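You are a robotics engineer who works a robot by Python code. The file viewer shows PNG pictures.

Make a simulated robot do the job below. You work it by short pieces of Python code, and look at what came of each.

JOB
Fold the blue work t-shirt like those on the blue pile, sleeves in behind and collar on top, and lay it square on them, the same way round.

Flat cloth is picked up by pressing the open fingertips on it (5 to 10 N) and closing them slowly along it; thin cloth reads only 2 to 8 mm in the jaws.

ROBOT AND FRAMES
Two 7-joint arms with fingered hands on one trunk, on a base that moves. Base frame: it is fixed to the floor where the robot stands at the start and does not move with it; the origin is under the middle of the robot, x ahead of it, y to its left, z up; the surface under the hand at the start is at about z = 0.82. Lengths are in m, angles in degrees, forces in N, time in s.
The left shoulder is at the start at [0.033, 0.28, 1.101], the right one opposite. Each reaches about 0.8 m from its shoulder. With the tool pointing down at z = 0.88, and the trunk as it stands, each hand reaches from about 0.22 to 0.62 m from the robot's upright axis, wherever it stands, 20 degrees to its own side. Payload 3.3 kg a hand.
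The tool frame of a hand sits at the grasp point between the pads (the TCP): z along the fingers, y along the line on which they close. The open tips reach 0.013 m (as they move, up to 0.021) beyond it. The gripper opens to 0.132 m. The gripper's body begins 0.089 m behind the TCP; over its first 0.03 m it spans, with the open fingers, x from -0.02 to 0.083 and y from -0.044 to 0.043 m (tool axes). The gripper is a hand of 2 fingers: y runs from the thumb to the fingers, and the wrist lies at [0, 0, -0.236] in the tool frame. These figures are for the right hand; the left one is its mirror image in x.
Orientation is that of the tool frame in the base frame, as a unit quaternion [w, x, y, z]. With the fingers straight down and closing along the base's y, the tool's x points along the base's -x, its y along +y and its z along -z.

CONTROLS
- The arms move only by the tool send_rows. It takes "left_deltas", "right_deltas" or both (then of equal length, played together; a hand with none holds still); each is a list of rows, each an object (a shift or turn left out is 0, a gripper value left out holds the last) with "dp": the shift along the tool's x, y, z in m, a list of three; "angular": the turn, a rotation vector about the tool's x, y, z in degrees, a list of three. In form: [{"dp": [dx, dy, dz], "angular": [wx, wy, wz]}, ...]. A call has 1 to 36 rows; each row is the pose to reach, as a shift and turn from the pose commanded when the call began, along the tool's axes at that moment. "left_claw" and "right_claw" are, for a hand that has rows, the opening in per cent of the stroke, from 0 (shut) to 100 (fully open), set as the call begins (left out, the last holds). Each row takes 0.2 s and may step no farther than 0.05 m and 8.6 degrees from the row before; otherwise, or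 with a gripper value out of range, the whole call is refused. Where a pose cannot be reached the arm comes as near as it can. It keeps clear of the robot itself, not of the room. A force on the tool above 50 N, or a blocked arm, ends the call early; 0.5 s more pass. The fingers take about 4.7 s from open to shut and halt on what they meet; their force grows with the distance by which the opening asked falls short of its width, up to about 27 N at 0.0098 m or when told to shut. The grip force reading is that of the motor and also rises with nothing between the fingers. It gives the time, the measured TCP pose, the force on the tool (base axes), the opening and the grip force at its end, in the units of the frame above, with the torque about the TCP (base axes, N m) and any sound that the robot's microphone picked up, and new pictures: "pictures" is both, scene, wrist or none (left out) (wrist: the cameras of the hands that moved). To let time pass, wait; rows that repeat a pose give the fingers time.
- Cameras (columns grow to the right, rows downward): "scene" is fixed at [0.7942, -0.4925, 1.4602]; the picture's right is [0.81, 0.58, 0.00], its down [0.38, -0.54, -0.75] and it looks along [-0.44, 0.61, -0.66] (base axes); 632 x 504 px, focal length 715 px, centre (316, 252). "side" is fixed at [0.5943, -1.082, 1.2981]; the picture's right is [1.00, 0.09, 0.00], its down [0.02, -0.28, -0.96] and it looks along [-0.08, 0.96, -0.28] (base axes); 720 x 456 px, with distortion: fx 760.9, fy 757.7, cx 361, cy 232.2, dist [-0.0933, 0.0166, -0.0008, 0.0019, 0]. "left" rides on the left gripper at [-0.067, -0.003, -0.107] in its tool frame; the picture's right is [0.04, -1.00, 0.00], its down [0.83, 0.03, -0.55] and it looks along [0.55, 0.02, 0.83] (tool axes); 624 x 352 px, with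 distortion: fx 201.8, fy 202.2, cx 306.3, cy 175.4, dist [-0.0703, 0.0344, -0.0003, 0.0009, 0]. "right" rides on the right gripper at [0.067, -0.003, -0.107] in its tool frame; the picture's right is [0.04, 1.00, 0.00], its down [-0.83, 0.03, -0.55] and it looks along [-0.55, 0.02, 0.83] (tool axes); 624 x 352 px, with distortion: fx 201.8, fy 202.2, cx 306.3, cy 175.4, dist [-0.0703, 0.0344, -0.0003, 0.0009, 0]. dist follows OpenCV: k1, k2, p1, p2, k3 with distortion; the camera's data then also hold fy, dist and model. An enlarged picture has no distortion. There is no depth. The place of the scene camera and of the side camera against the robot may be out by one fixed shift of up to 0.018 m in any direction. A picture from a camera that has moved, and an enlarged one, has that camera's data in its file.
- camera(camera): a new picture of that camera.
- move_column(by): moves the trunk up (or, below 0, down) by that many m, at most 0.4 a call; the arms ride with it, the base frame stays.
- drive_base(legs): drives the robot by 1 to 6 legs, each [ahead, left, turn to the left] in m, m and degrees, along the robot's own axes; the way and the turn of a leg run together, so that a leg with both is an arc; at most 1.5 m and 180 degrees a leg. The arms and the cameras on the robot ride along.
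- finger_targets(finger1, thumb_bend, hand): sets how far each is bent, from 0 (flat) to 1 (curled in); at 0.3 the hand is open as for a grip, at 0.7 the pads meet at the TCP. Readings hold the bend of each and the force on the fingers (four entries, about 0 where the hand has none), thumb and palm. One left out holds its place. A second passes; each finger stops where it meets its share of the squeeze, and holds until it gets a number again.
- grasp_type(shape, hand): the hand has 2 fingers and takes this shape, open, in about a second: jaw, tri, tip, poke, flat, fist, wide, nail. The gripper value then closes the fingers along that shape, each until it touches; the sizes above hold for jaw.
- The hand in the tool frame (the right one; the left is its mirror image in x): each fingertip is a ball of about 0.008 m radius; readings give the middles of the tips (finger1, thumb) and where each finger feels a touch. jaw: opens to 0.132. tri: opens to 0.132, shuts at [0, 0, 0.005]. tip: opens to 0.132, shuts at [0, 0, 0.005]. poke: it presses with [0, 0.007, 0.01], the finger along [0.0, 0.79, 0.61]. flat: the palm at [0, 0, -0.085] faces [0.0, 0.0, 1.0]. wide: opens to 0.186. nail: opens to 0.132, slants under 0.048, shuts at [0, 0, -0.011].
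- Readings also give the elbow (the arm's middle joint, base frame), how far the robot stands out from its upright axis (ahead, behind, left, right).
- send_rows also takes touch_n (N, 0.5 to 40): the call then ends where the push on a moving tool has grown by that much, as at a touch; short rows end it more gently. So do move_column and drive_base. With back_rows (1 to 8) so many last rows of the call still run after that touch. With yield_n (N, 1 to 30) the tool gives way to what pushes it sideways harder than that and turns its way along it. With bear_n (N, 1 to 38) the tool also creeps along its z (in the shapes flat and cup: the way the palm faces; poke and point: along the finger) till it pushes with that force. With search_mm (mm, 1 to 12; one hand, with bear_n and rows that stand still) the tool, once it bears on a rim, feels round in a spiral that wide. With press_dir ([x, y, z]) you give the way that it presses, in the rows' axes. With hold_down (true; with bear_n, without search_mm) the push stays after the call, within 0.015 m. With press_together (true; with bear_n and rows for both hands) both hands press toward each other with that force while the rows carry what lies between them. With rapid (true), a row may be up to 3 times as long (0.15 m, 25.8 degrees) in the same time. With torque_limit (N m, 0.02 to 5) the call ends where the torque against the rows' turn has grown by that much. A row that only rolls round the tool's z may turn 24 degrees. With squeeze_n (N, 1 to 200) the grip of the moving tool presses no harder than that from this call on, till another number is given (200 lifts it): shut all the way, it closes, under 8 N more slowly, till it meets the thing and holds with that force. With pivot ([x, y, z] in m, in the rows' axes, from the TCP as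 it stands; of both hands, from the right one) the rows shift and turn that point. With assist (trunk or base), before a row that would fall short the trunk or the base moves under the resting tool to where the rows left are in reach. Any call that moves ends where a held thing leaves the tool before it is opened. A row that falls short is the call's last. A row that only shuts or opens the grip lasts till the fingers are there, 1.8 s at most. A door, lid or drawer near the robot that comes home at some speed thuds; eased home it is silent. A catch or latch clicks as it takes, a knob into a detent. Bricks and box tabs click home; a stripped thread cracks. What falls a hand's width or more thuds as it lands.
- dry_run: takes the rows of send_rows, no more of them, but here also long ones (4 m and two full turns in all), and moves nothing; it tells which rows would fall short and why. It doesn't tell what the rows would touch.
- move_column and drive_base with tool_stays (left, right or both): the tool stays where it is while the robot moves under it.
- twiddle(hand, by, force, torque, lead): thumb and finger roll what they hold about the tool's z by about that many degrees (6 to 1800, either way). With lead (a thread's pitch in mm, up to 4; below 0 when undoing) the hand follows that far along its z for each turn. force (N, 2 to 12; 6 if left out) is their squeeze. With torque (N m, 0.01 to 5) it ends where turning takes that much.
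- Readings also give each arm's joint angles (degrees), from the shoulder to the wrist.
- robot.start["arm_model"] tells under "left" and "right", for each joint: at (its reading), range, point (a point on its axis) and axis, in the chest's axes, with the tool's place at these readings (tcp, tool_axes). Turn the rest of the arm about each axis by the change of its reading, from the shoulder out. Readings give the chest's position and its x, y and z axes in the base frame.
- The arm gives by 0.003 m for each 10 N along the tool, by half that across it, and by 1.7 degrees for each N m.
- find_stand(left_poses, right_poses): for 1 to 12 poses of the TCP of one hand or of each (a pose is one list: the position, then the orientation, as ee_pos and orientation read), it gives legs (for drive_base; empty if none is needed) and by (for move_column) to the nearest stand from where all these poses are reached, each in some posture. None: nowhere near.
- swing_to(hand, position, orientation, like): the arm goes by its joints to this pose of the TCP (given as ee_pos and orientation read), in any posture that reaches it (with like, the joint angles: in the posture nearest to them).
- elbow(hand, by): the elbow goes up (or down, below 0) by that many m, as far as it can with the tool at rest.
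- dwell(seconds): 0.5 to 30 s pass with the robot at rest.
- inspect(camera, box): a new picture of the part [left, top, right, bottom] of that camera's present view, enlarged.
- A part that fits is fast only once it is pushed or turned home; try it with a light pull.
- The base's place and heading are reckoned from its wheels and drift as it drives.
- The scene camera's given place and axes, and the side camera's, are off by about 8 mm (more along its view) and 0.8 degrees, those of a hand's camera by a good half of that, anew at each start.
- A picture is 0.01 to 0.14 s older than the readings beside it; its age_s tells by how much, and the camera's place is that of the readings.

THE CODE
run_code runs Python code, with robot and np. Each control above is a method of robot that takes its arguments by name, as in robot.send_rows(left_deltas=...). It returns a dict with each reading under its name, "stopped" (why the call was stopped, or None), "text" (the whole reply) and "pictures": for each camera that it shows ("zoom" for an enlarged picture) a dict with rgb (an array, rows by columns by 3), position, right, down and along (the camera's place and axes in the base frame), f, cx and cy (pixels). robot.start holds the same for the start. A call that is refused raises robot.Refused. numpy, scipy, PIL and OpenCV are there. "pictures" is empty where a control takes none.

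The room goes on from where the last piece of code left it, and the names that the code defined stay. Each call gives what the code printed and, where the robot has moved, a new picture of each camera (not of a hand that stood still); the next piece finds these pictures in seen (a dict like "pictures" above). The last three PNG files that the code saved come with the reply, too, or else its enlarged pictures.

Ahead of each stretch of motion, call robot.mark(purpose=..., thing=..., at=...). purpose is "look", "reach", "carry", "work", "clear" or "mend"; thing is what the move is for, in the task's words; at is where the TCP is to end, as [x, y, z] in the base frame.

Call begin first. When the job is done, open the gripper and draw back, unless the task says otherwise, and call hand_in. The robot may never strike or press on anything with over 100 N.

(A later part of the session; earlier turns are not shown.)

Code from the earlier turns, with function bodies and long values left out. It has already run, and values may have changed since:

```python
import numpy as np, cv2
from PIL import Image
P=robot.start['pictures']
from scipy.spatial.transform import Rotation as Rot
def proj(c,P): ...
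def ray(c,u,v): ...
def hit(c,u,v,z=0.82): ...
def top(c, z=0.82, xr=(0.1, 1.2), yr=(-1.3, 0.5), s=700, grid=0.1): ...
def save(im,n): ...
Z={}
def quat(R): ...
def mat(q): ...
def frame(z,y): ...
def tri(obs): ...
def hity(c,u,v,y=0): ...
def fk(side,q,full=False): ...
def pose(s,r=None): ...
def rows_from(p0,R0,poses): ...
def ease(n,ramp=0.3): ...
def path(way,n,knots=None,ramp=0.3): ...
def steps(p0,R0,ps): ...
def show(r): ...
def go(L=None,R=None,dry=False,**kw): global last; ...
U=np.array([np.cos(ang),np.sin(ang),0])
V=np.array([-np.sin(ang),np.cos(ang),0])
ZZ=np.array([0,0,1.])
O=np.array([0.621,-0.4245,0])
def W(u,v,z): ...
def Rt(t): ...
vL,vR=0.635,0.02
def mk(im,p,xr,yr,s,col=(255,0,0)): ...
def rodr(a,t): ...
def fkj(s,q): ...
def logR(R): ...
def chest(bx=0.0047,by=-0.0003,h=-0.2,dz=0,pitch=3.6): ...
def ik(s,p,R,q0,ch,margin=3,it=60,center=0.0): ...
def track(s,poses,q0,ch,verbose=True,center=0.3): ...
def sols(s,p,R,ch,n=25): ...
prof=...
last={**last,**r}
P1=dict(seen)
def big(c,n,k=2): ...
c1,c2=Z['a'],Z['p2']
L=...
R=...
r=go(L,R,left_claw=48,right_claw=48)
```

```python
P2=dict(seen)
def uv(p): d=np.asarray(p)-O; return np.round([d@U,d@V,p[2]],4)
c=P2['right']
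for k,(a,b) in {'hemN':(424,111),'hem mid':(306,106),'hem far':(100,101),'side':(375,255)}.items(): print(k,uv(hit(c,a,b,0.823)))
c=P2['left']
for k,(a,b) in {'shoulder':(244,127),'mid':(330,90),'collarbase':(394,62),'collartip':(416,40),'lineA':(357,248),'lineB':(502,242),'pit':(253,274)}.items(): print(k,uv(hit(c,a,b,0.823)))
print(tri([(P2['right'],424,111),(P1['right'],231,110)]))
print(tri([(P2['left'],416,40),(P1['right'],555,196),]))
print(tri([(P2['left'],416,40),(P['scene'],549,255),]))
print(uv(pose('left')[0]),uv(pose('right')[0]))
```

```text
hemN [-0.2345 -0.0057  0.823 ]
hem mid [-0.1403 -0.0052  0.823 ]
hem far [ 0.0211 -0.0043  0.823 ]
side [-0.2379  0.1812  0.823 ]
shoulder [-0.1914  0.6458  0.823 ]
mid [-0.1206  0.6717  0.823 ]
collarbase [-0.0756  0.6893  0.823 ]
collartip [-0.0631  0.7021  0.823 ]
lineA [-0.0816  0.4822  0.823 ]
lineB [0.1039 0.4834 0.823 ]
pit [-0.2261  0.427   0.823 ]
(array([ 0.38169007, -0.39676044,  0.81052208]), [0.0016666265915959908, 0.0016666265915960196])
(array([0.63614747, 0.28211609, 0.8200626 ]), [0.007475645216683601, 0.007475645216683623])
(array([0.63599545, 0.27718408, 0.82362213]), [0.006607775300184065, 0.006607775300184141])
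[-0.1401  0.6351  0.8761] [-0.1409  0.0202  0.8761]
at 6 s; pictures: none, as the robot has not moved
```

```python
vL,vR=0.640,0.016
L=path([pose('left'),(W(-0.133,vL,0.842),Rt(0))],3);R=path([pose('right'),(W(-0.133,vR,0.842),Rt(0))],3)
r=go(L,R)
def still(n): return [{'dp':[0,0,0]}]*n
def raw(**kw):
    global last
    r=robot.send_rows(**kw); last={**last,**r}; show(r); return r
r=raw(left_deltas=still(5),right_deltas=still(5),bear_n=7)
print(r['text'])
```

```text
t 7.0 stopped None
left [0.5655, 0.2268, 0.8418] z [-0. -0. -1.] F [0.1, -0.1, 0.1] w 0.0628 g 0.1 tips [[0.0003, 0.0389, 0.0051], [-0.0001, -0.0398, 0.0045]] q [117.3, 22.3, -132.3, 70.5, -65.8, 31.3, -43.1]
right [0.4916, -0.3931, 0.8421] z [ 0.01 -0.   -1.  ] F [0.0, 0.0, 0.2] w 0.0628 g 0.1 tips [[0.0008, 0.0384, 0.0056], [-0.0004, -0.04, 0.0048]] q [117.0, 23.1, -131.2, 70.3, -66.7, 30.1, -44.2]
base [0.0324, -0.0225, -7.1] chest [0.0516, -0.023, 1.1012] [0.9906, -0.1209, -0.0645]
t 8.2 stopped None
left [0.5656, 0.2272, 0.8352] z [ 0. -0. -1.] F [0.1, 0.0, 7.8] w 0.063 g 0.1 tips [[0.0003, 0.0389, 0.0051], [-0.0001, -0.0398, 0.0045]] q [116.3, 22.4, -132.2, 70.3, -65.1, 30.6, -43.0]
right [0.4908, -0.3923, 0.8357] z [ 0.01 -0.   -1.  ] F [0.5, 0.5, 6.4] w 0.0628 g 0.0 tips [[-0.0001, 0.0384, 0.0049], [-0.0002, -0.0412, 0.005]] q [116.0, 23.0, -131.2, 69.9, -66.1, 29.8, -44.1]
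base [0.0324, -0.0225, -7.1] chest [0.0504, -0.0228, 1.1014] [0.9906, -0.1209, -0.0633]
t: 8.2
left_ee_pos: [0.5656, 0.2272, 0.8352]
left_orientation: [0.0, -0.664, 0.748, -0.001]
left_force: [0.1, 0.0, 7.8]
left_mean force: [0.32, -0.14, 2.36]
left_wrist_torque: [0.03, 0.09, -0.01]
left_width: 0.063
left_grasp_force: 0.1
left_shape: jaw
left_bend: [0.51, 0.51]
left_finger forces: [0.1, 0.0, 0.0, 0.0, 0.0, 0.0]
left_fingertips: [[0.0003, 0.0389, 0.0051], [-0.0001, -0.0398, 0.0045]]
left_joint angles: [116.3, 22.4, -132.2, 70.3, -65.1, 30.6, -43.0]
left_elbow: [0.372, 0.313, 1.192]
right_ee_pos: [0.4908, -0.3923, 0.8357]
right_orientation: [0.002, -0.663, 0.749, -0.002]
right_force: [0.5, 0.5, 6.4]
right_mean force: [0.03, 0.19, 2.41]
right_wrist_torque: [0.03, 0.19, -0.02]
right_width: 0.0628
right_grasp_force: 0.0
right_shape: jaw
right_bend: [0.51, 0.51]
right_finger forces: [0.1, 0.1, 0.0, 0.0, 0.0, 0.0]
right_fingertips: [[-0.0001, 0.0384, 0.0049], [-0.0002, -0.0412, 0.005]]
right_joint angles: [116.0, 23.0, -131.2, 69.9, -66.1, 29.8, -44.1]
right_elbow: [0.2809, -0.428, 1.19]
left joints allow a turn about the tool's z of: [130.0, -220.0]
right joints allow a turn about the tool's z of: [220.0, -130.0]
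trunk travel left (down, up): [-0.383, 0.378]
robot x, y, heading: [0.0324, -0.0225, -7.1]
stands out: [0.57, 0.3, 0.45, 0.45]
chest position: [0.0504, -0.0228, 1.1014]
chest axes: [[0.9906, -0.1209, -0.0633], [0.1211, 0.9926, 0.0], [0.0628, -0.0077, 0.998]]
at 8 s; pictures: scene, right, left, side
```

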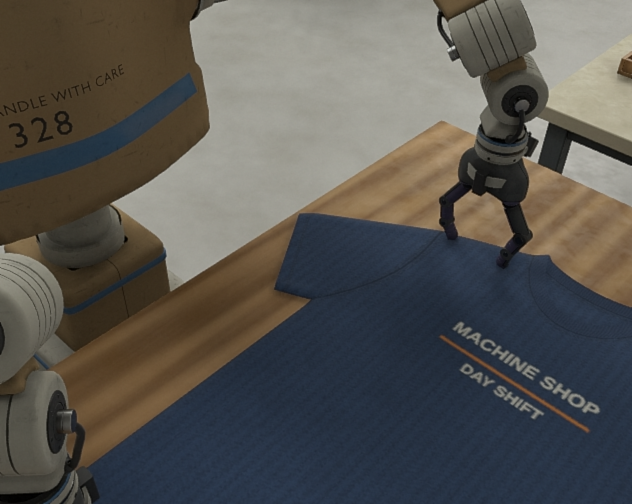

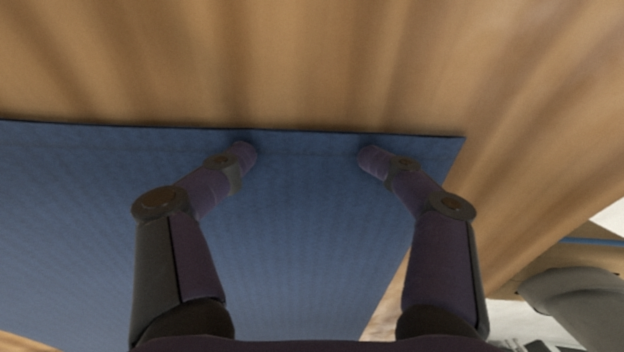

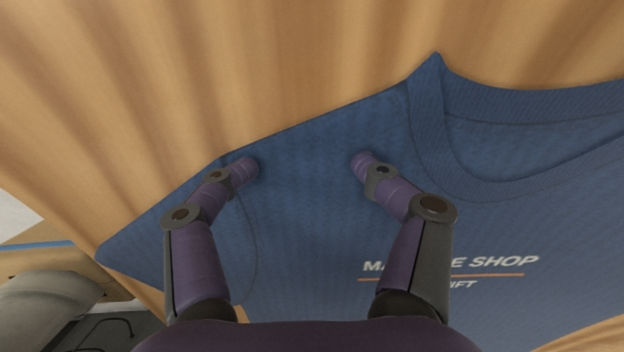

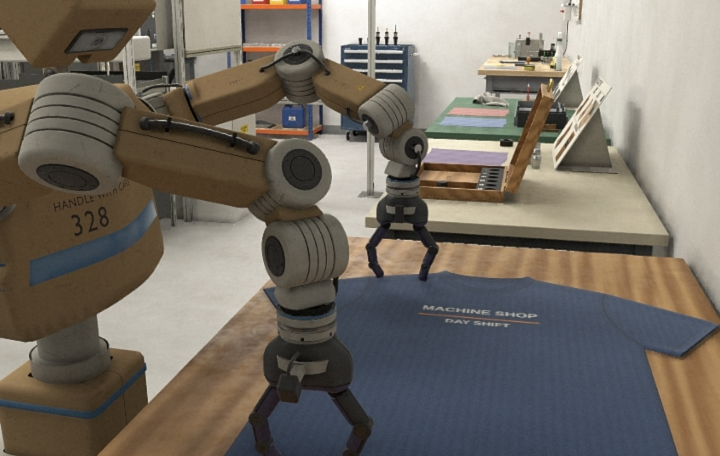

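```python
robot.mark(purpose='work',thing='blue work t-shirt',at=W(-0.133,vL,0.835).round(3).tolist())
r=raw(left_deltas=still(13),right_deltas=still(13),bear_n=7,left_claw=0,right_claw=0)
for cam in ('right','left'):
    z=robot.inspect(camera=cam,box=[200,90,420,215])['pictures']['zoom']; big(z,cam+'.png')
```

```text
t 14.4 stopped None
left [0.5659, 0.2265, 0.8356] z [-0. -0. -1.] F [0.8, -1.6, 5.3] w 0.0032 g 27.3 tips [[0.0004, 0.0124, 0.0056], [-0.0001, -0.0069, 0.0039]] q [116.3, 22.3, -132.2, 70.1, -65.2, 30.8, -43.1]
right [0.4918, -0.3925, 0.8336] z [ 0. -0. -1.] F [-0.3, 0.0, 5.8] w 0.0138 g 26.9 tips [[0.0004, 0.024, 0.0033], [0.0001, 0.0053, 0.0012]] q [115.6, 22.7, -131.3, 69.2, -66.1, 30.0, -44.5]
base [0.0324, -0.0225, -7.1] chest [0.0506, -0.023, 1.1012] [0.9906, -0.1209, -0.0636]
at 14 s; pictures: scene, right, left, side, right.png, left.png
```

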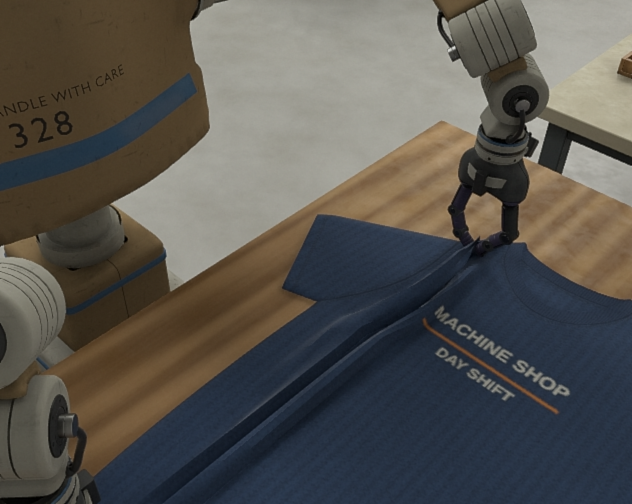

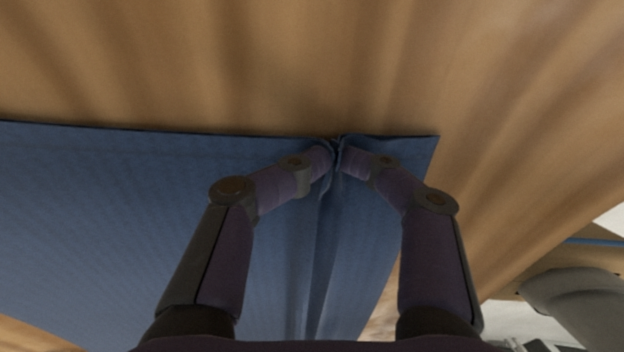

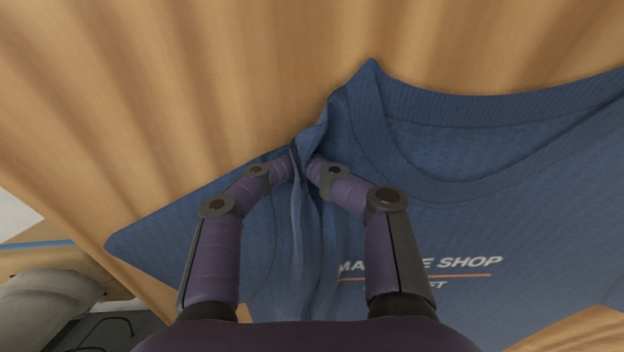

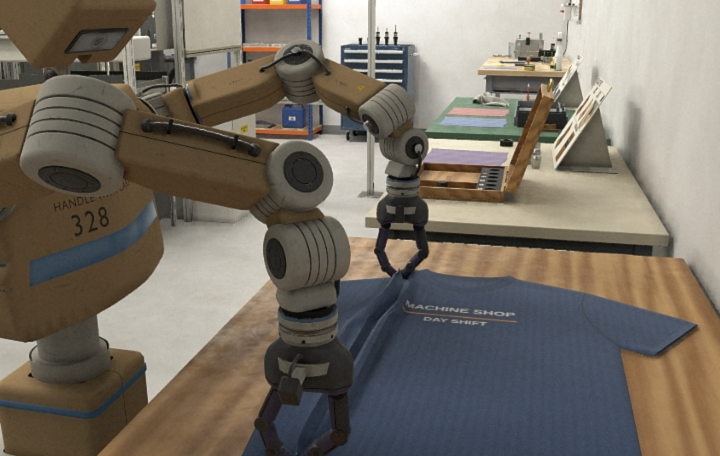

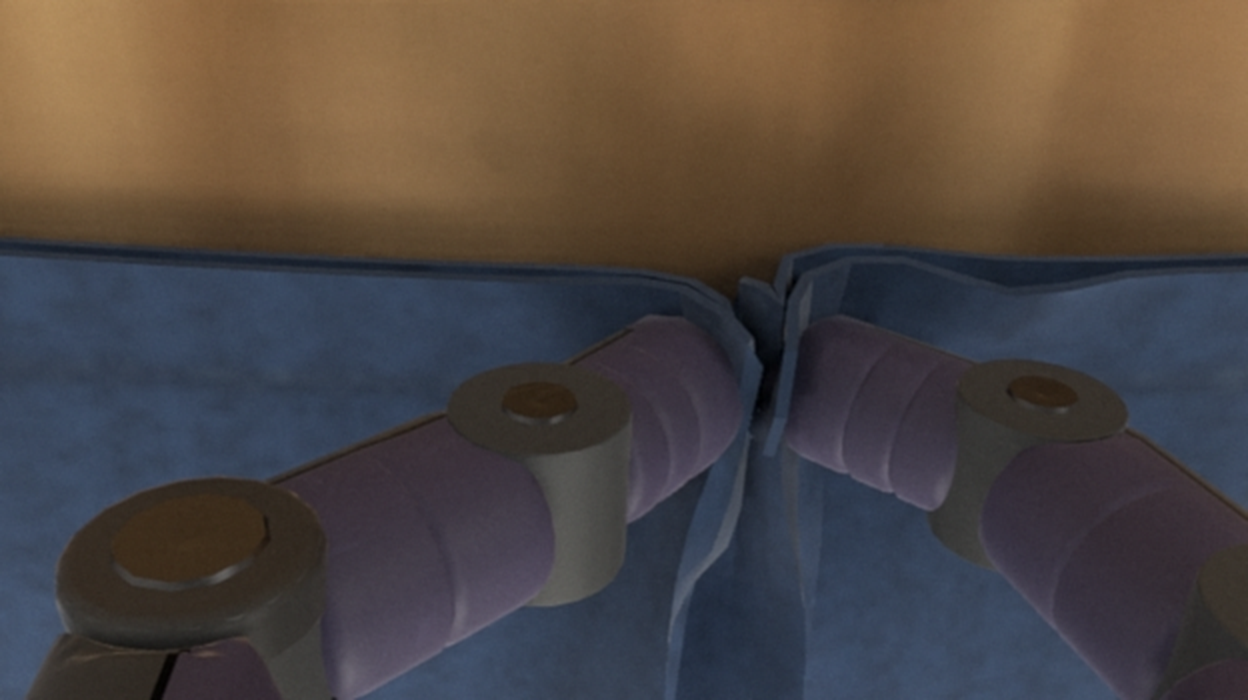

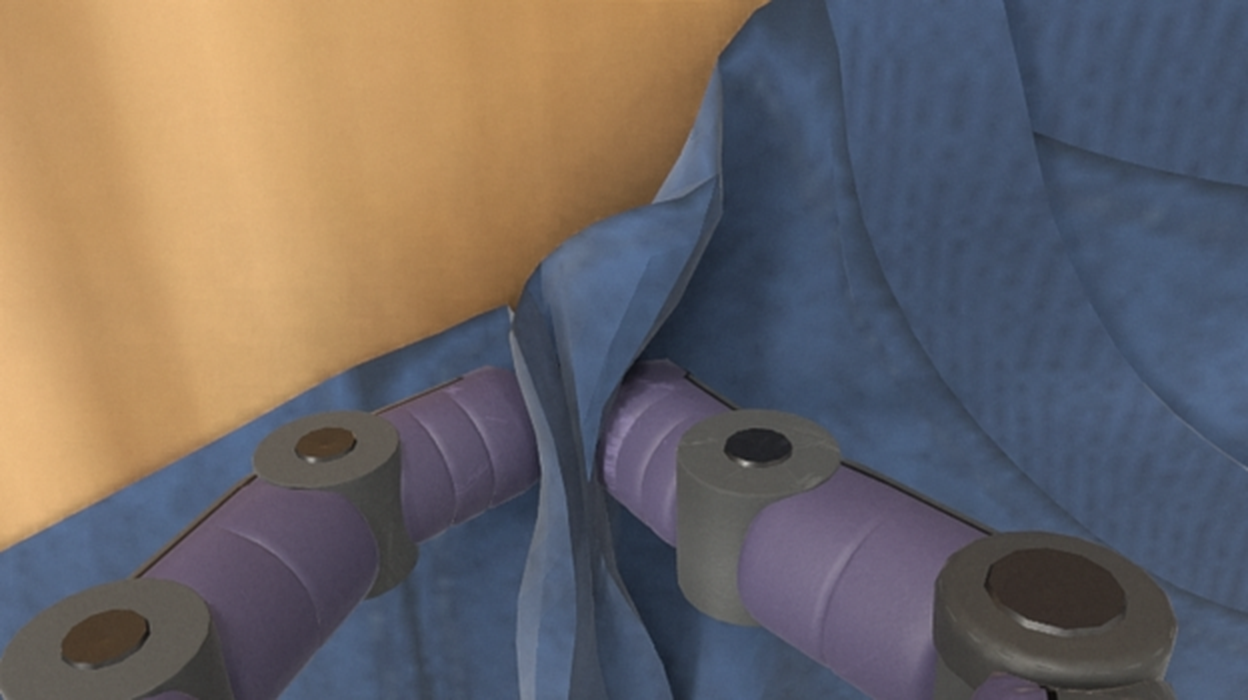

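```python
def off(s): return np.mean(np.array(last[s+'_fingertips']),0)
def pinch(s):
    p,R=pose(s); return p+R@off(s)
def tcp(s,p,R): return (p-R@off(s),R)
print(uv(pinch('left')),uv(pinch('right')))
robot.mark(purpose='work',thing='blue work t-shirt',at=W(-0.15,vL,1.36).round(3).tolist())
pr=[(-0.14,0.95,10),(-0.143,1.1,35),(-0.147,1.25,62),(-0.15,1.355,82)]
L=path([pose('left')]+[tcp('left',W(u,vL+0.002,z),Rt(t)) for u,z,t in pr],24)
R=path([pose('right')]+[tcp('right',W(u,vR-0.002,z),Rt(t)) for u,z,t in pr],24)
print(steps(*pose('left'),L),steps(*pose('right'),R))
d=go(L,R,dry=True)
if 'every row' in d['text']: r=go(L,R)
```

```text
[-0.1357  0.6395  0.8308] [-0.1468  0.016   0.8313]
(np.float64(0.030193307992236695), np.float64(5.458752586919161)) (np.float64(0.03101562764579356), np.float64(5.431614517144039))
every row is in reach
left fingertips at the last pose, as now bent (base frame): [[0.546, 0.23, 1.343], [0.548, 0.23, 1.362]]
right fingertips at the last pose, as now bent (base frame): [[0.471, -0.392, 1.343], [0.472, -0.392, 1.361]]
t 19.7 stopped None
left [0.5429, 0.2303, 1.3554] z [ 0.98 -0.13 -0.14] F [-0.4, -1.1, -0.6] w 0.0039 g 27.1 tips [[0.0002, 0.0108, 0.0043], [0.0009, -0.0071, 0.0054]] q [167.3, 47.4, -101.9, 108.4, -74.2, -10.9, -30.2]
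right [0.4719, -0.3924, 1.3672] z [ 0.98 -0.12 -0.13] F [2.4, 0.9, -2.8] w 0.0106 g 27.2 tips [[-0.0005, 0.0229, 0.0037], [0.0002, 0.0038, 0.0013]] q [166.9, 46.8, -101.5, 104.4, -73.7, -10.2, -33.4]
base [0.0324, -0.0225, -7.1] chest [0.0489, -0.0226, 1.1011] [0.9907, -0.121, -0.0621]
at 20 s; pictures: scene, right, left, side
```

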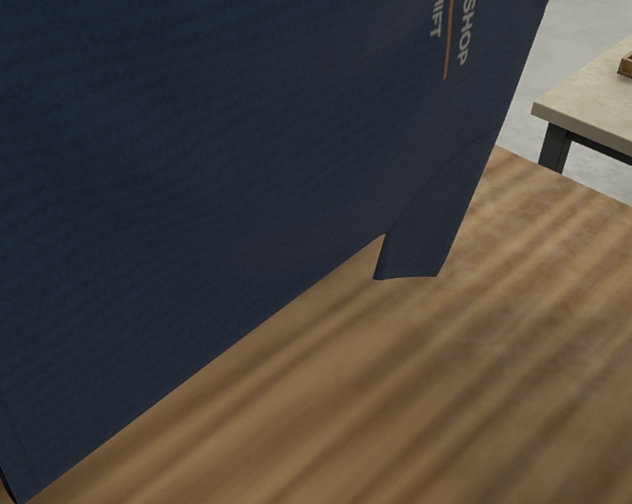

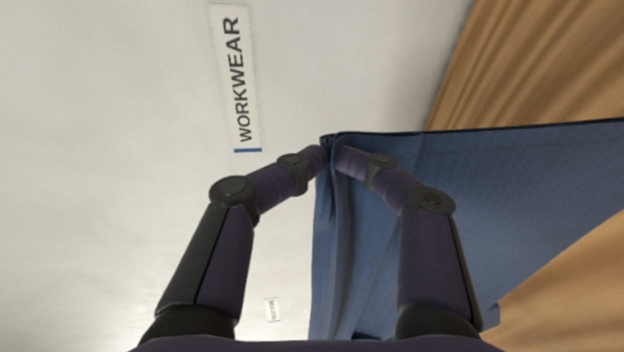

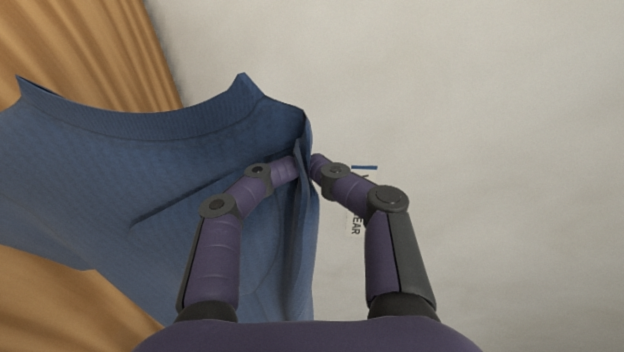

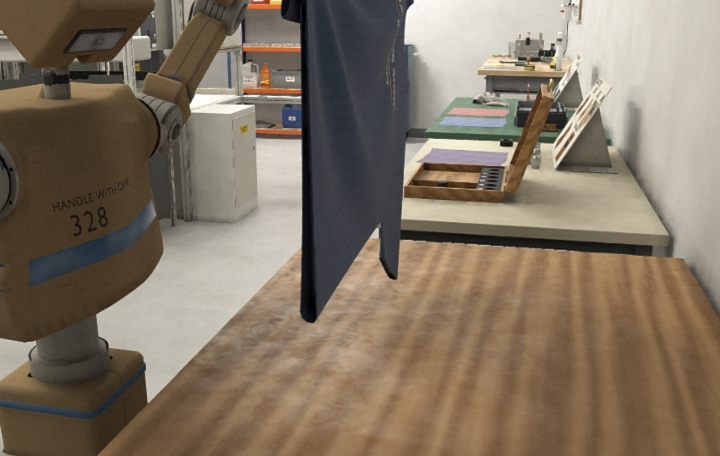

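```python
P3=dict(seen)
for k,a,b in [('tip',(437,276),(396,278)),('hemcorner',(19,503),(311,322)),('pit',(386,234),(380,224)),('lineB',(445,79),(394,108))]:
    p,e=tri([(P3['scene'],*a),(P3['side'],*b)]);print(k,uv(p),np.round(e,4))
for k,a,b in [('tip0',(299,213),(263,289)),('pit0',(313,299),(317,320)),('lineA',(441,336),(419,314)),('lineB',(589,431),(540,324))]:
    p,e=tri([(P['scene'],*a),(P['side'],*b)]);print(k,uv(p),np.round(e,4))
print(uv(pinch('left')),uv(pinch('right')))
big(P3['right'],'right.png');big(P3['left'],'left.png')
z=robot.inspect(camera='side',box=[240,0,460,340])['pictures']['zoom']; big(z,'a.png')
```

```text
tip [-0.1337  0.5114  0.8711] [0.001 0.001]
hemcorner [-0.1376  0.0028  1.0069] [0.0032 0.0032]
pit [-0.1437  0.4137  0.9909] [0.0015 0.0015]
lineB [-0.1293  0.4594  1.1555] [0.0024 0.0024]
tip0 [-0.3714  0.5229  0.8309] [0.0037 0.0037]
pit0 [-0.244   0.413   0.8284] [0.0026 0.0026]
lineA [-0.0907  0.4692  0.8288] [0.0031 0.0031]
lineB [0.0989 0.4643 0.8291] [0.0032 0.0032]
[-0.1516  0.6401  1.3529] [-0.1512  0.0141  1.3536]
at 21 s; pictures: right.png, left.png, a.png
```

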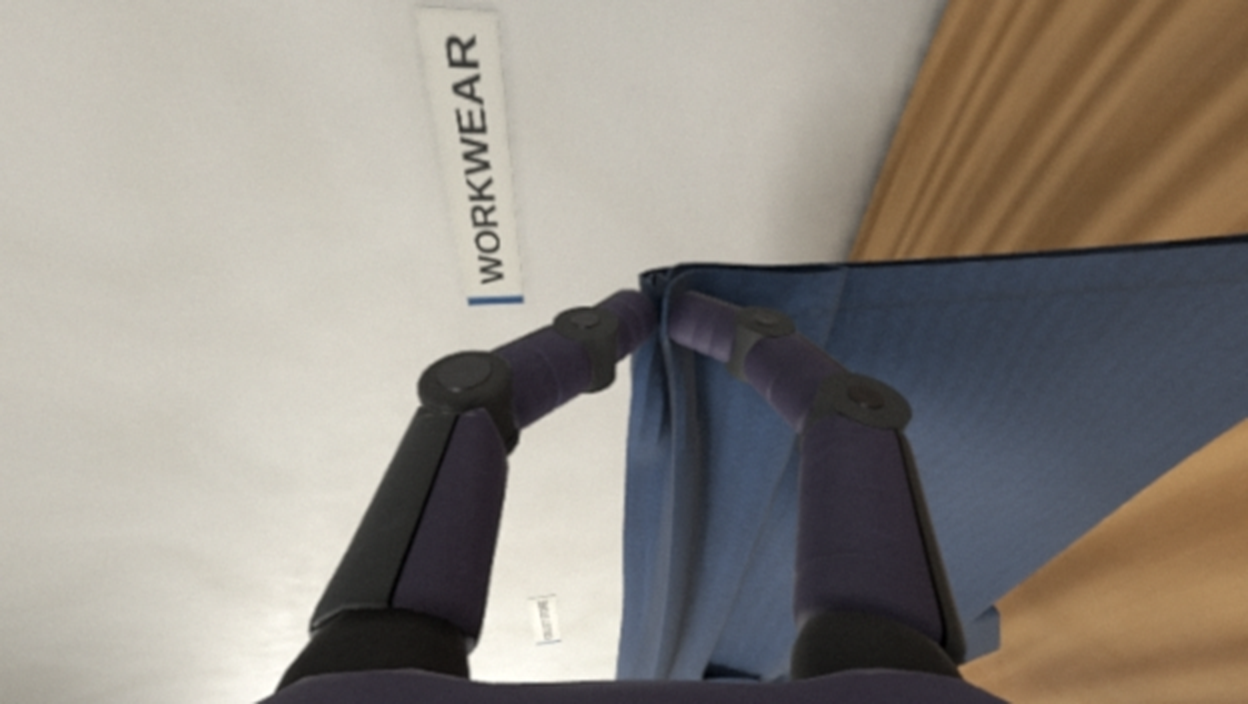

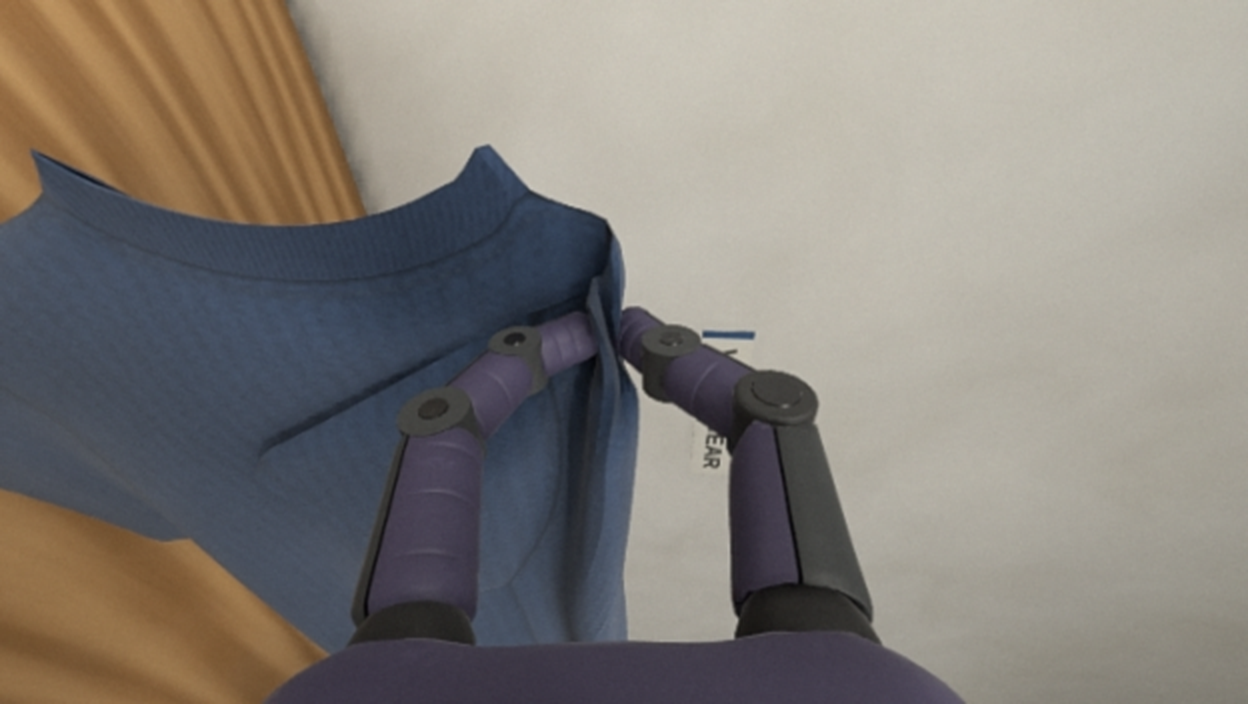

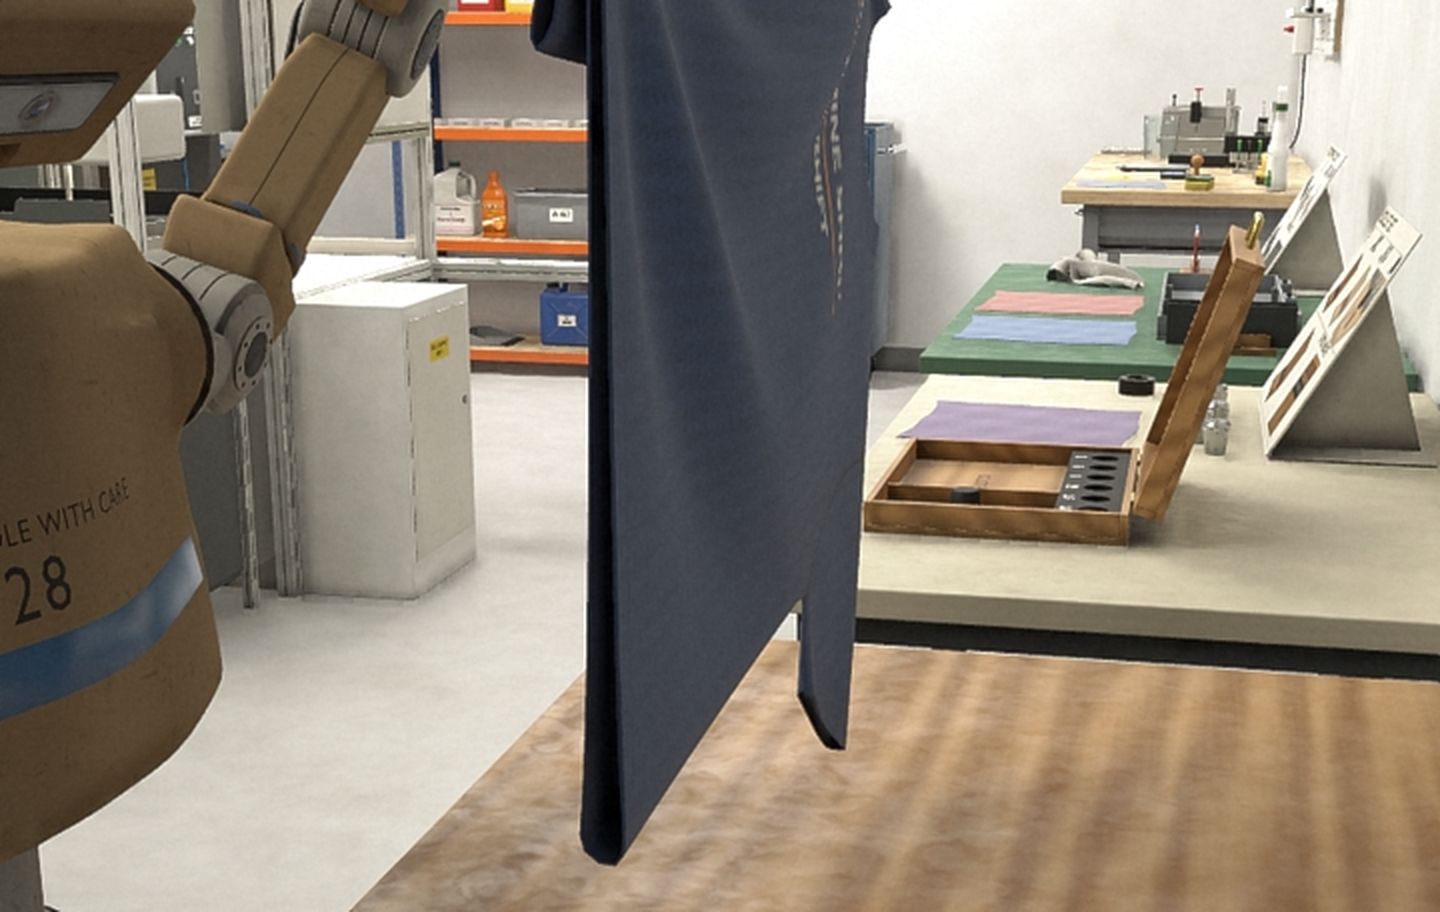

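```python
robot.mark(purpose='work',thing='blue work t-shirt',at=W(0.11,vL,1.09).round(3).tolist())
pr=[(-0.125,1.312,80),(0.008,1.18,73),(0.112,1.088,68)]
L=path([pose('left')]+[tcp('left',W(u,vL+0.003,z),Rt(t)) for u,z,t in pr],24,ramp=0.2)
R=path([pose('right')]+[tcp('right',W(u,vR-0.003,z),Rt(t)) for u,z,t in pr],24,ramp=0.2)
print(steps(*pose('left'),L),steps(*pose('right'),R))
d=go(L,R,dry=True)
if 'every row' in d['text']: r=go(L,R)
```

```text
(np.float64(0.019374298264988536), np.float64(0.7937635293224913)) (np.float64(0.019532840059656817), np.float64(0.8081094777258323))
every row is in reach
left fingertips at the last pose, as now bent (base frame): [[0.806, 0.203, 1.08], [0.813, 0.202, 1.097]]
right fingertips at the last pose, as now bent (base frame): [[0.73, -0.425, 1.079], [0.736, -0.425, 1.096]]
t 26.2 stopped None
left [0.8058, 0.2026, 1.0911] z [ 0.92 -0.11 -0.37] F [-0.6, -1.4, -0.3] w 0.0039 g 27.5 tips [[0.0002, 0.0108, 0.0043], [0.0009, -0.0071, 0.0054]] q [120.8, 31.3, -116.5, 67.8, -32.8, -16.4, -53.3]
right [0.736, -0.4251, 1.1007] z [ 0.92 -0.11 -0.37] F [1.5, 1.3, -1.7] w 0.0106 g 26.8 tips [[0.0001, 0.0232, 0.0027], [0.0002, 0.0038, 0.0013]] q [120.0, 30.1, -114.1, 63.4, -34.0, -14.0, -55.8]
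base [0.0324, -0.0225, -7.1] chest [0.052, -0.0229, 1.1009] [0.9905, -0.1209, -0.0649]
at 26 s; pictures: scene, right, left, side
```

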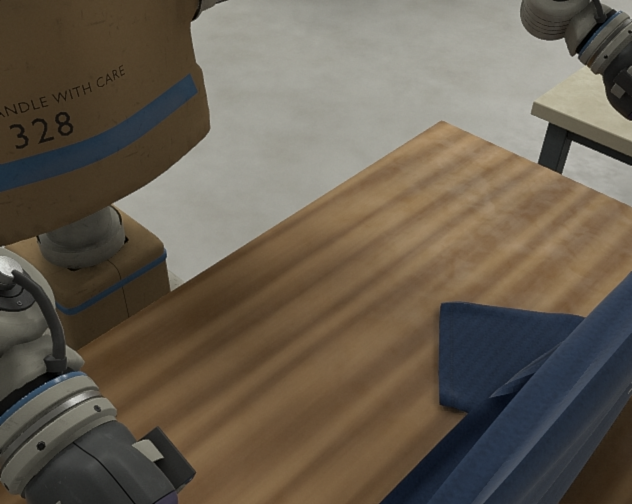

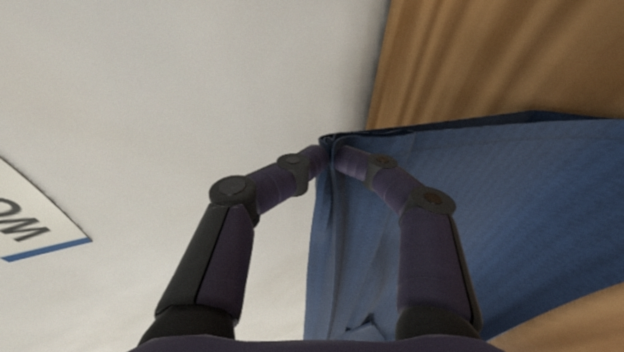

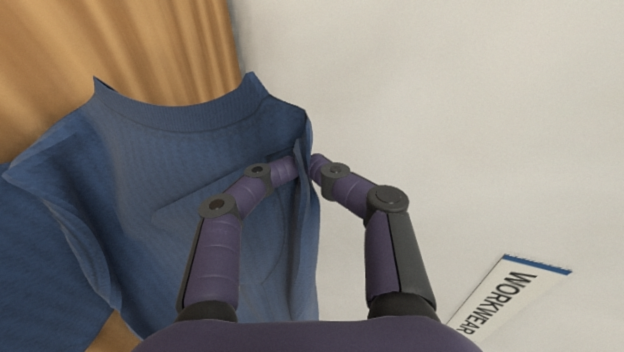

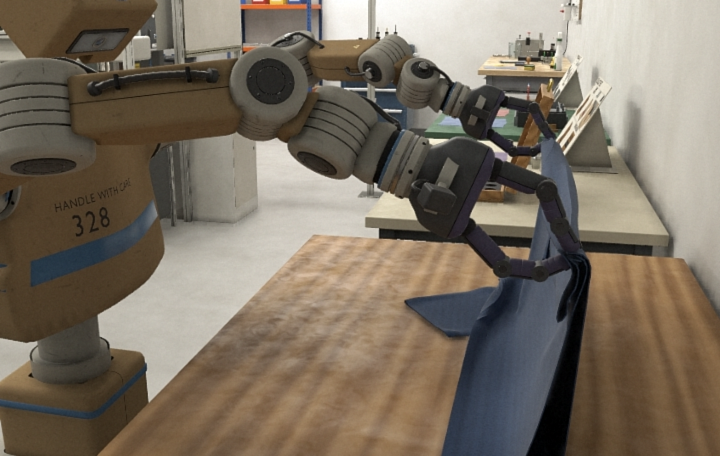

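```python
P4=dict(seen)
for k,a,b in [('tip',(441,303),(404,300)),('low',(440,405),(449,336))]:
    p,e=tri([(P4['scene'],*a),(P4['side'],*b)]);print(k,uv(p),np.round(e,4))
for a in [(470,337),(456,400),(443,455)]: print('seam side',uv(hit(P4['side'],*a,0.829)))
for a in [(468,413),(420,462),(380,502)]: print('seam scene',uv(hit(P4['scene'],*a,0.829)))
for a in [(500,337),(560,305),(622,286)]: print('seam right',uv(hit(P4['right'],*a,0.823)))
for a in [(114,311),(142,340)]: print('seam left',uv(hit(P4['left'],*a,0.823)))
print(uv(pinch('left')),uv(pinch('right')))
z=robot.inspect(camera='side',box=[380,200,640,456])['pictures']['zoom']; big(z,'a.png')
big(P4['left'],'left.png')
```

```text
tip [-0.1204  0.5092  0.8346] [0.0021 0.0021]
low [-0.0341  0.3852  0.8319] [0.0024 0.0024]
seam side [-0.0013  0.3919  0.829 ]
seam side [-0.0048  0.1965  0.829 ]
seam side [-0.0078  0.0701  0.829 ]
seam scene [-0.0096  0.3996  0.829 ]
seam scene [-0.0121  0.3172  0.829 ]
seam scene [-0.0145  0.2562  0.829 ]
seam right [0.007  0.2955 0.823 ]
seam right [0.0062 0.1866 0.823 ]
seam right [0.0022 0.1296 0.823 ]
seam left [0.0207 0.412  0.823 ]
seam left [0.0141 0.3217 0.823 ]
[0.112  0.6442 1.0876] [0.111  0.0131 1.0874]
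at 27 s; pictures: a.png, left.png
```

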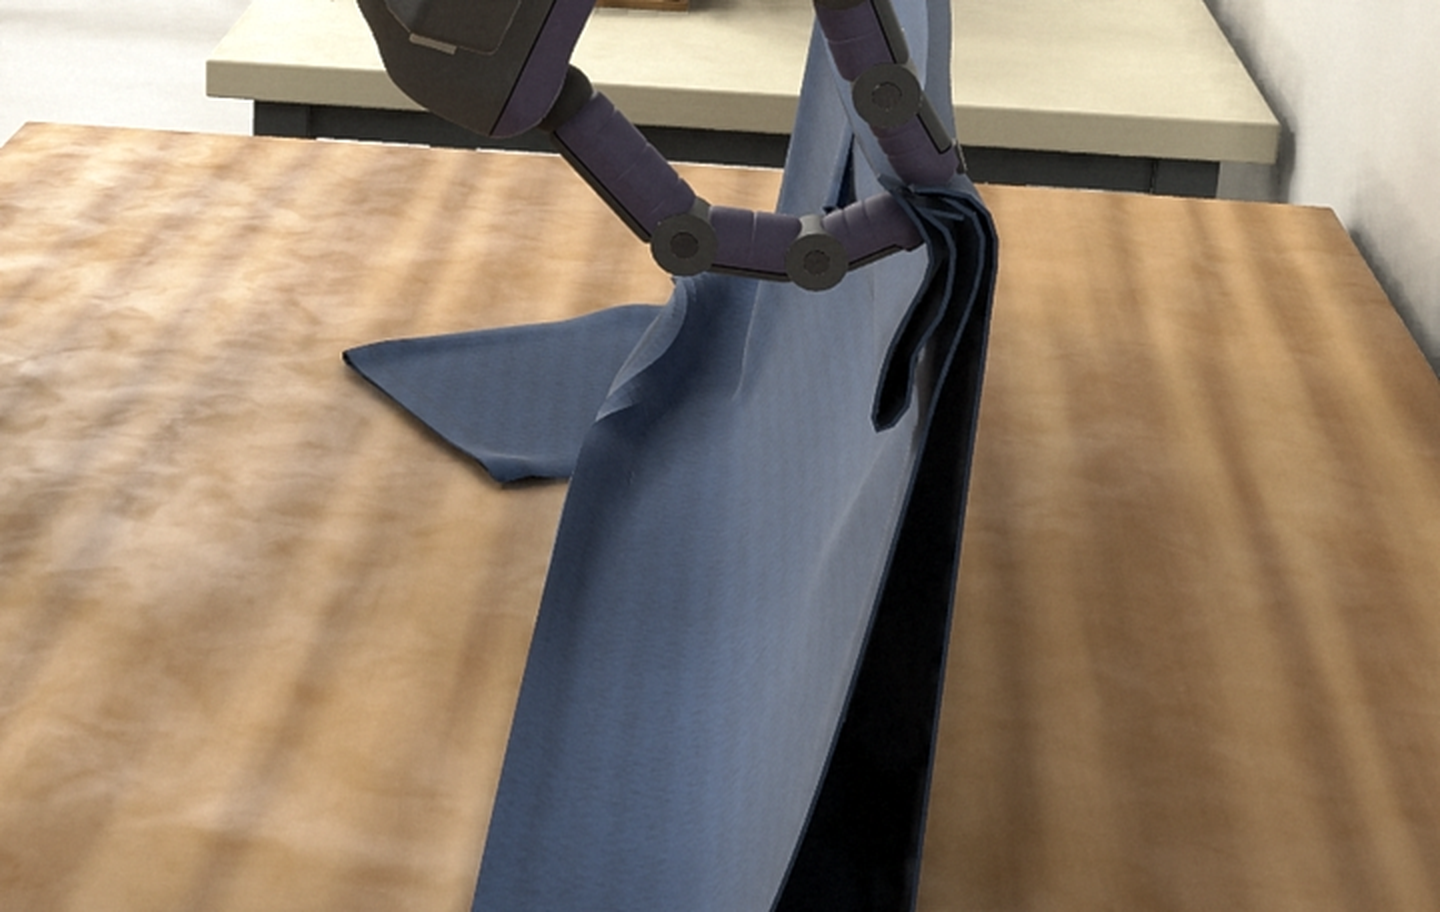

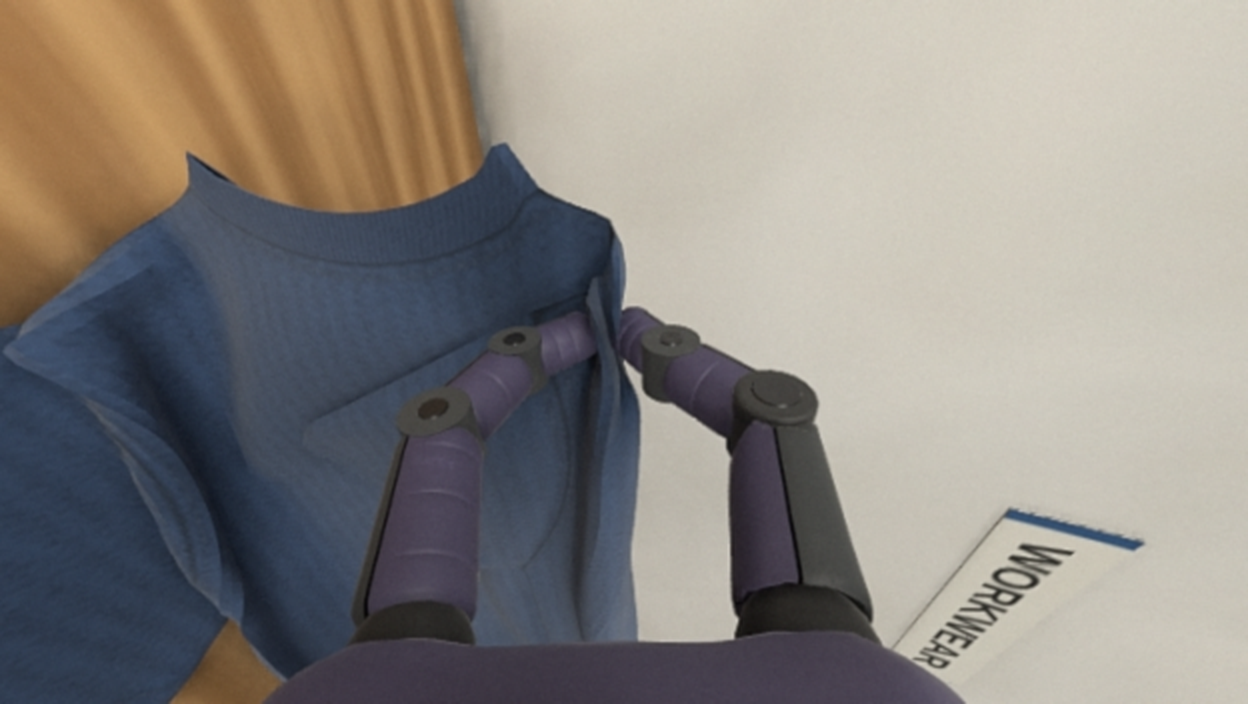

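```python
robot.mark(purpose='work',thing='blue work t-shirt',at=W(-0.137,vL,0.85).round(3).tolist())
pr=[(0.065,1.04,64),(-0.03,0.94,55),(-0.10,0.869,47),(-0.137,0.849,44)]
L=path([pose('left')]+[tcp('left',W(u,vL+0.003,z),Rt(t)) for u,z,t in pr],24,ramp=0.2)
R=path([pose('right')]+[tcp('right',W(u,vR-0.003,z),Rt(t)) for u,z,t in pr],24,ramp=0.2)
print(steps(*pose('left'),L),steps(*pose('right'),R))
d=go(L,R,dry=True)
if 'every row' in d['text']: r=go(L,R)
```

```text
(np.float64(0.017921992516917513), np.float64(1.4232228883059683)) (np.float64(0.017895405439162012), np.float64(1.417284539918721))
every row is in reach
left fingertips at the last pose, as now bent (base frame): [[0.553, 0.232, 0.846], [0.567, 0.23, 0.858]]
right fingertips at the last pose, as now bent (base frame): [[0.479, -0.393, 0.843], [0.492, -0.395, 0.857]]
t 31.9 stopped None
left [0.5575, 0.2309, 0.8561] z [ 0.68 -0.08 -0.73] F [0.1, -0.8, 0.0] w 0.0035 g 27.7 tips [[0.0001, 0.011, 0.0045], [0.0009, -0.0071, 0.0054]] q [117.0, 52.1, -124.0, 125.9, -52.4, -37.5, -25.3]
right [0.4933, -0.3952, 0.8604] z [ 0.69 -0.09 -0.72] F [2.4, 1.4, -0.7] w 0.0108 g 27.0 tips [[0.0001, 0.0232, 0.0027], [0.0003, 0.0059, 0.0021]] q [116.7, 52.0, -123.2, 123.3, -51.5, -36.3, -27.5]
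base [0.0324, -0.0225, -7.1] chest [0.0504, -0.0229, 1.101] [0.9906, -0.1209, -0.0635]
at 32 s; pictures: scene, right, left, side
```

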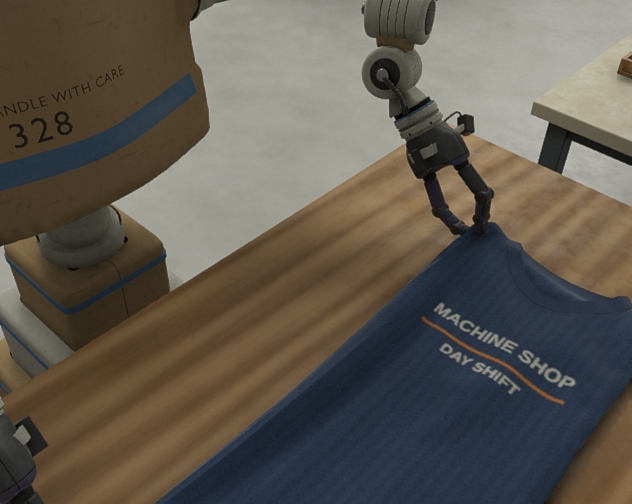

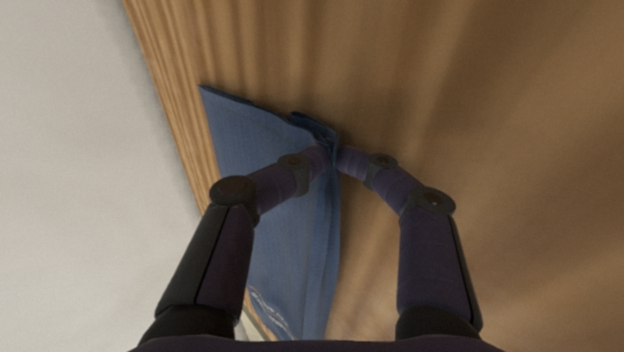

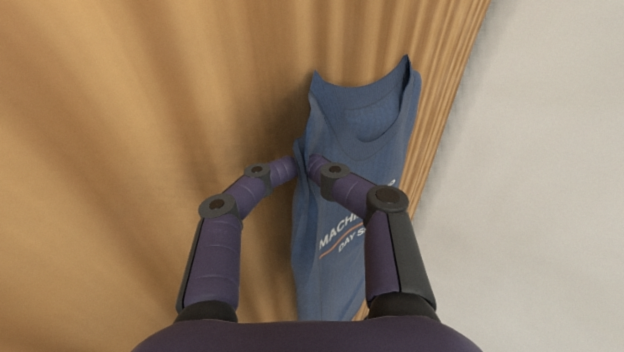

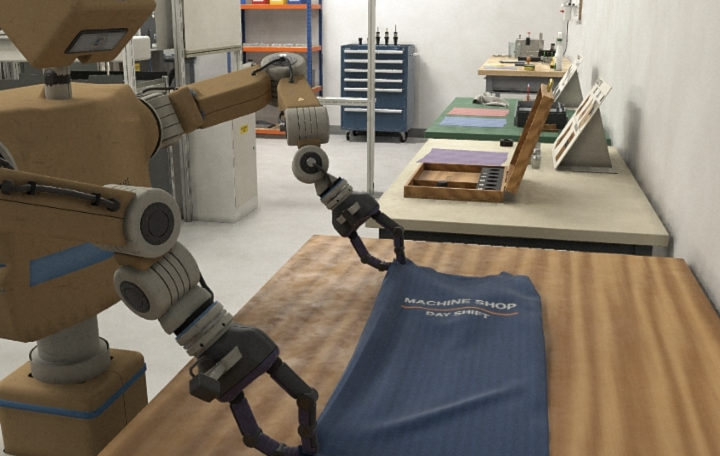

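```python
P5=dict(seen)
def topuv(c,z=0.83,ur=(-0.4,0.3),vr=(-0.1,0.8),s=1200,grid=0.05,fr=None):
    O_,U_,V_=fr or (O,U,V)
    H=int((ur[1]-ur[0])*s);Wd=int((vr[1]-vr[0])*s)
    X=ur[1]-(np.arange(H)+.5)/s; Y=vr[1]-(np.arange(Wd)+.5)/s
    XX,YY=np.meshgrid(X,Y,indexing='ij')
    Pw=O_+XX[...,None]*U_+YY[...,None]*V_+z*ZZ
    q=np.nan_to_num(proj(c,Pw).astype(np.float32),nan=-10)
    im=np.ascontiguousarray(cv2.remap(c['rgb'],q[...,0],q[...,1],cv2.INTER_CUBIC))
    im=(255*(im/255.)**0.75).astype(np.uint8)
    ov=im.copy()
    xs=np.arange(np.ceil(ur[0]/grid-1e-6)*grid,ur[1],grid);ys=np.arange(np.ceil(vr[0]/grid-1e-6)*grid,vr[1],grid)
    for x in xs: r=int((ur[1]-x)*s); cv2.line(ov,(0,r),(Wd,r),(255,255,0),1)
    for y in ys: k=int((vr[1]-y)*s); cv2.line(ov,(k,0),(k,H),(255,255,0),1)
    im=cv2.addWeighted(im,0.75,ov,0.25,0)
    for x in xs: r=int((ur[1]-x)*s); cv2.putText(im,'%.2f'%x,(2,r-2),0,0.4,(255,255,255),1)
    for y in ys: k=int((vr[1]-y)*s); cv2.putText(im,'%.2f'%y,(k+2,12),0,0.4,(255,255,255),1)
    return im
save(topuv(P5['side'],0.838,ur=(-0.25,0.2)),'t1.png');save(topuv(P5['scene'],0.838,ur=(-0.25,0.2)),'t2.png')
z=robot.inspect(camera='right',box=[180,70,380,190])['pictures']['zoom']; big(z,'a.png')
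print(uv(hit(P5['right'],199,85,0.827)),uv(hit(P5['right'],290,114,0.825)))
```

```text
[ 0.1078 -0.002   0.827 ] [-0.0777 -0.0025  0.825 ]
at 32 s; pictures: t1.png, t2.png, a.png
```

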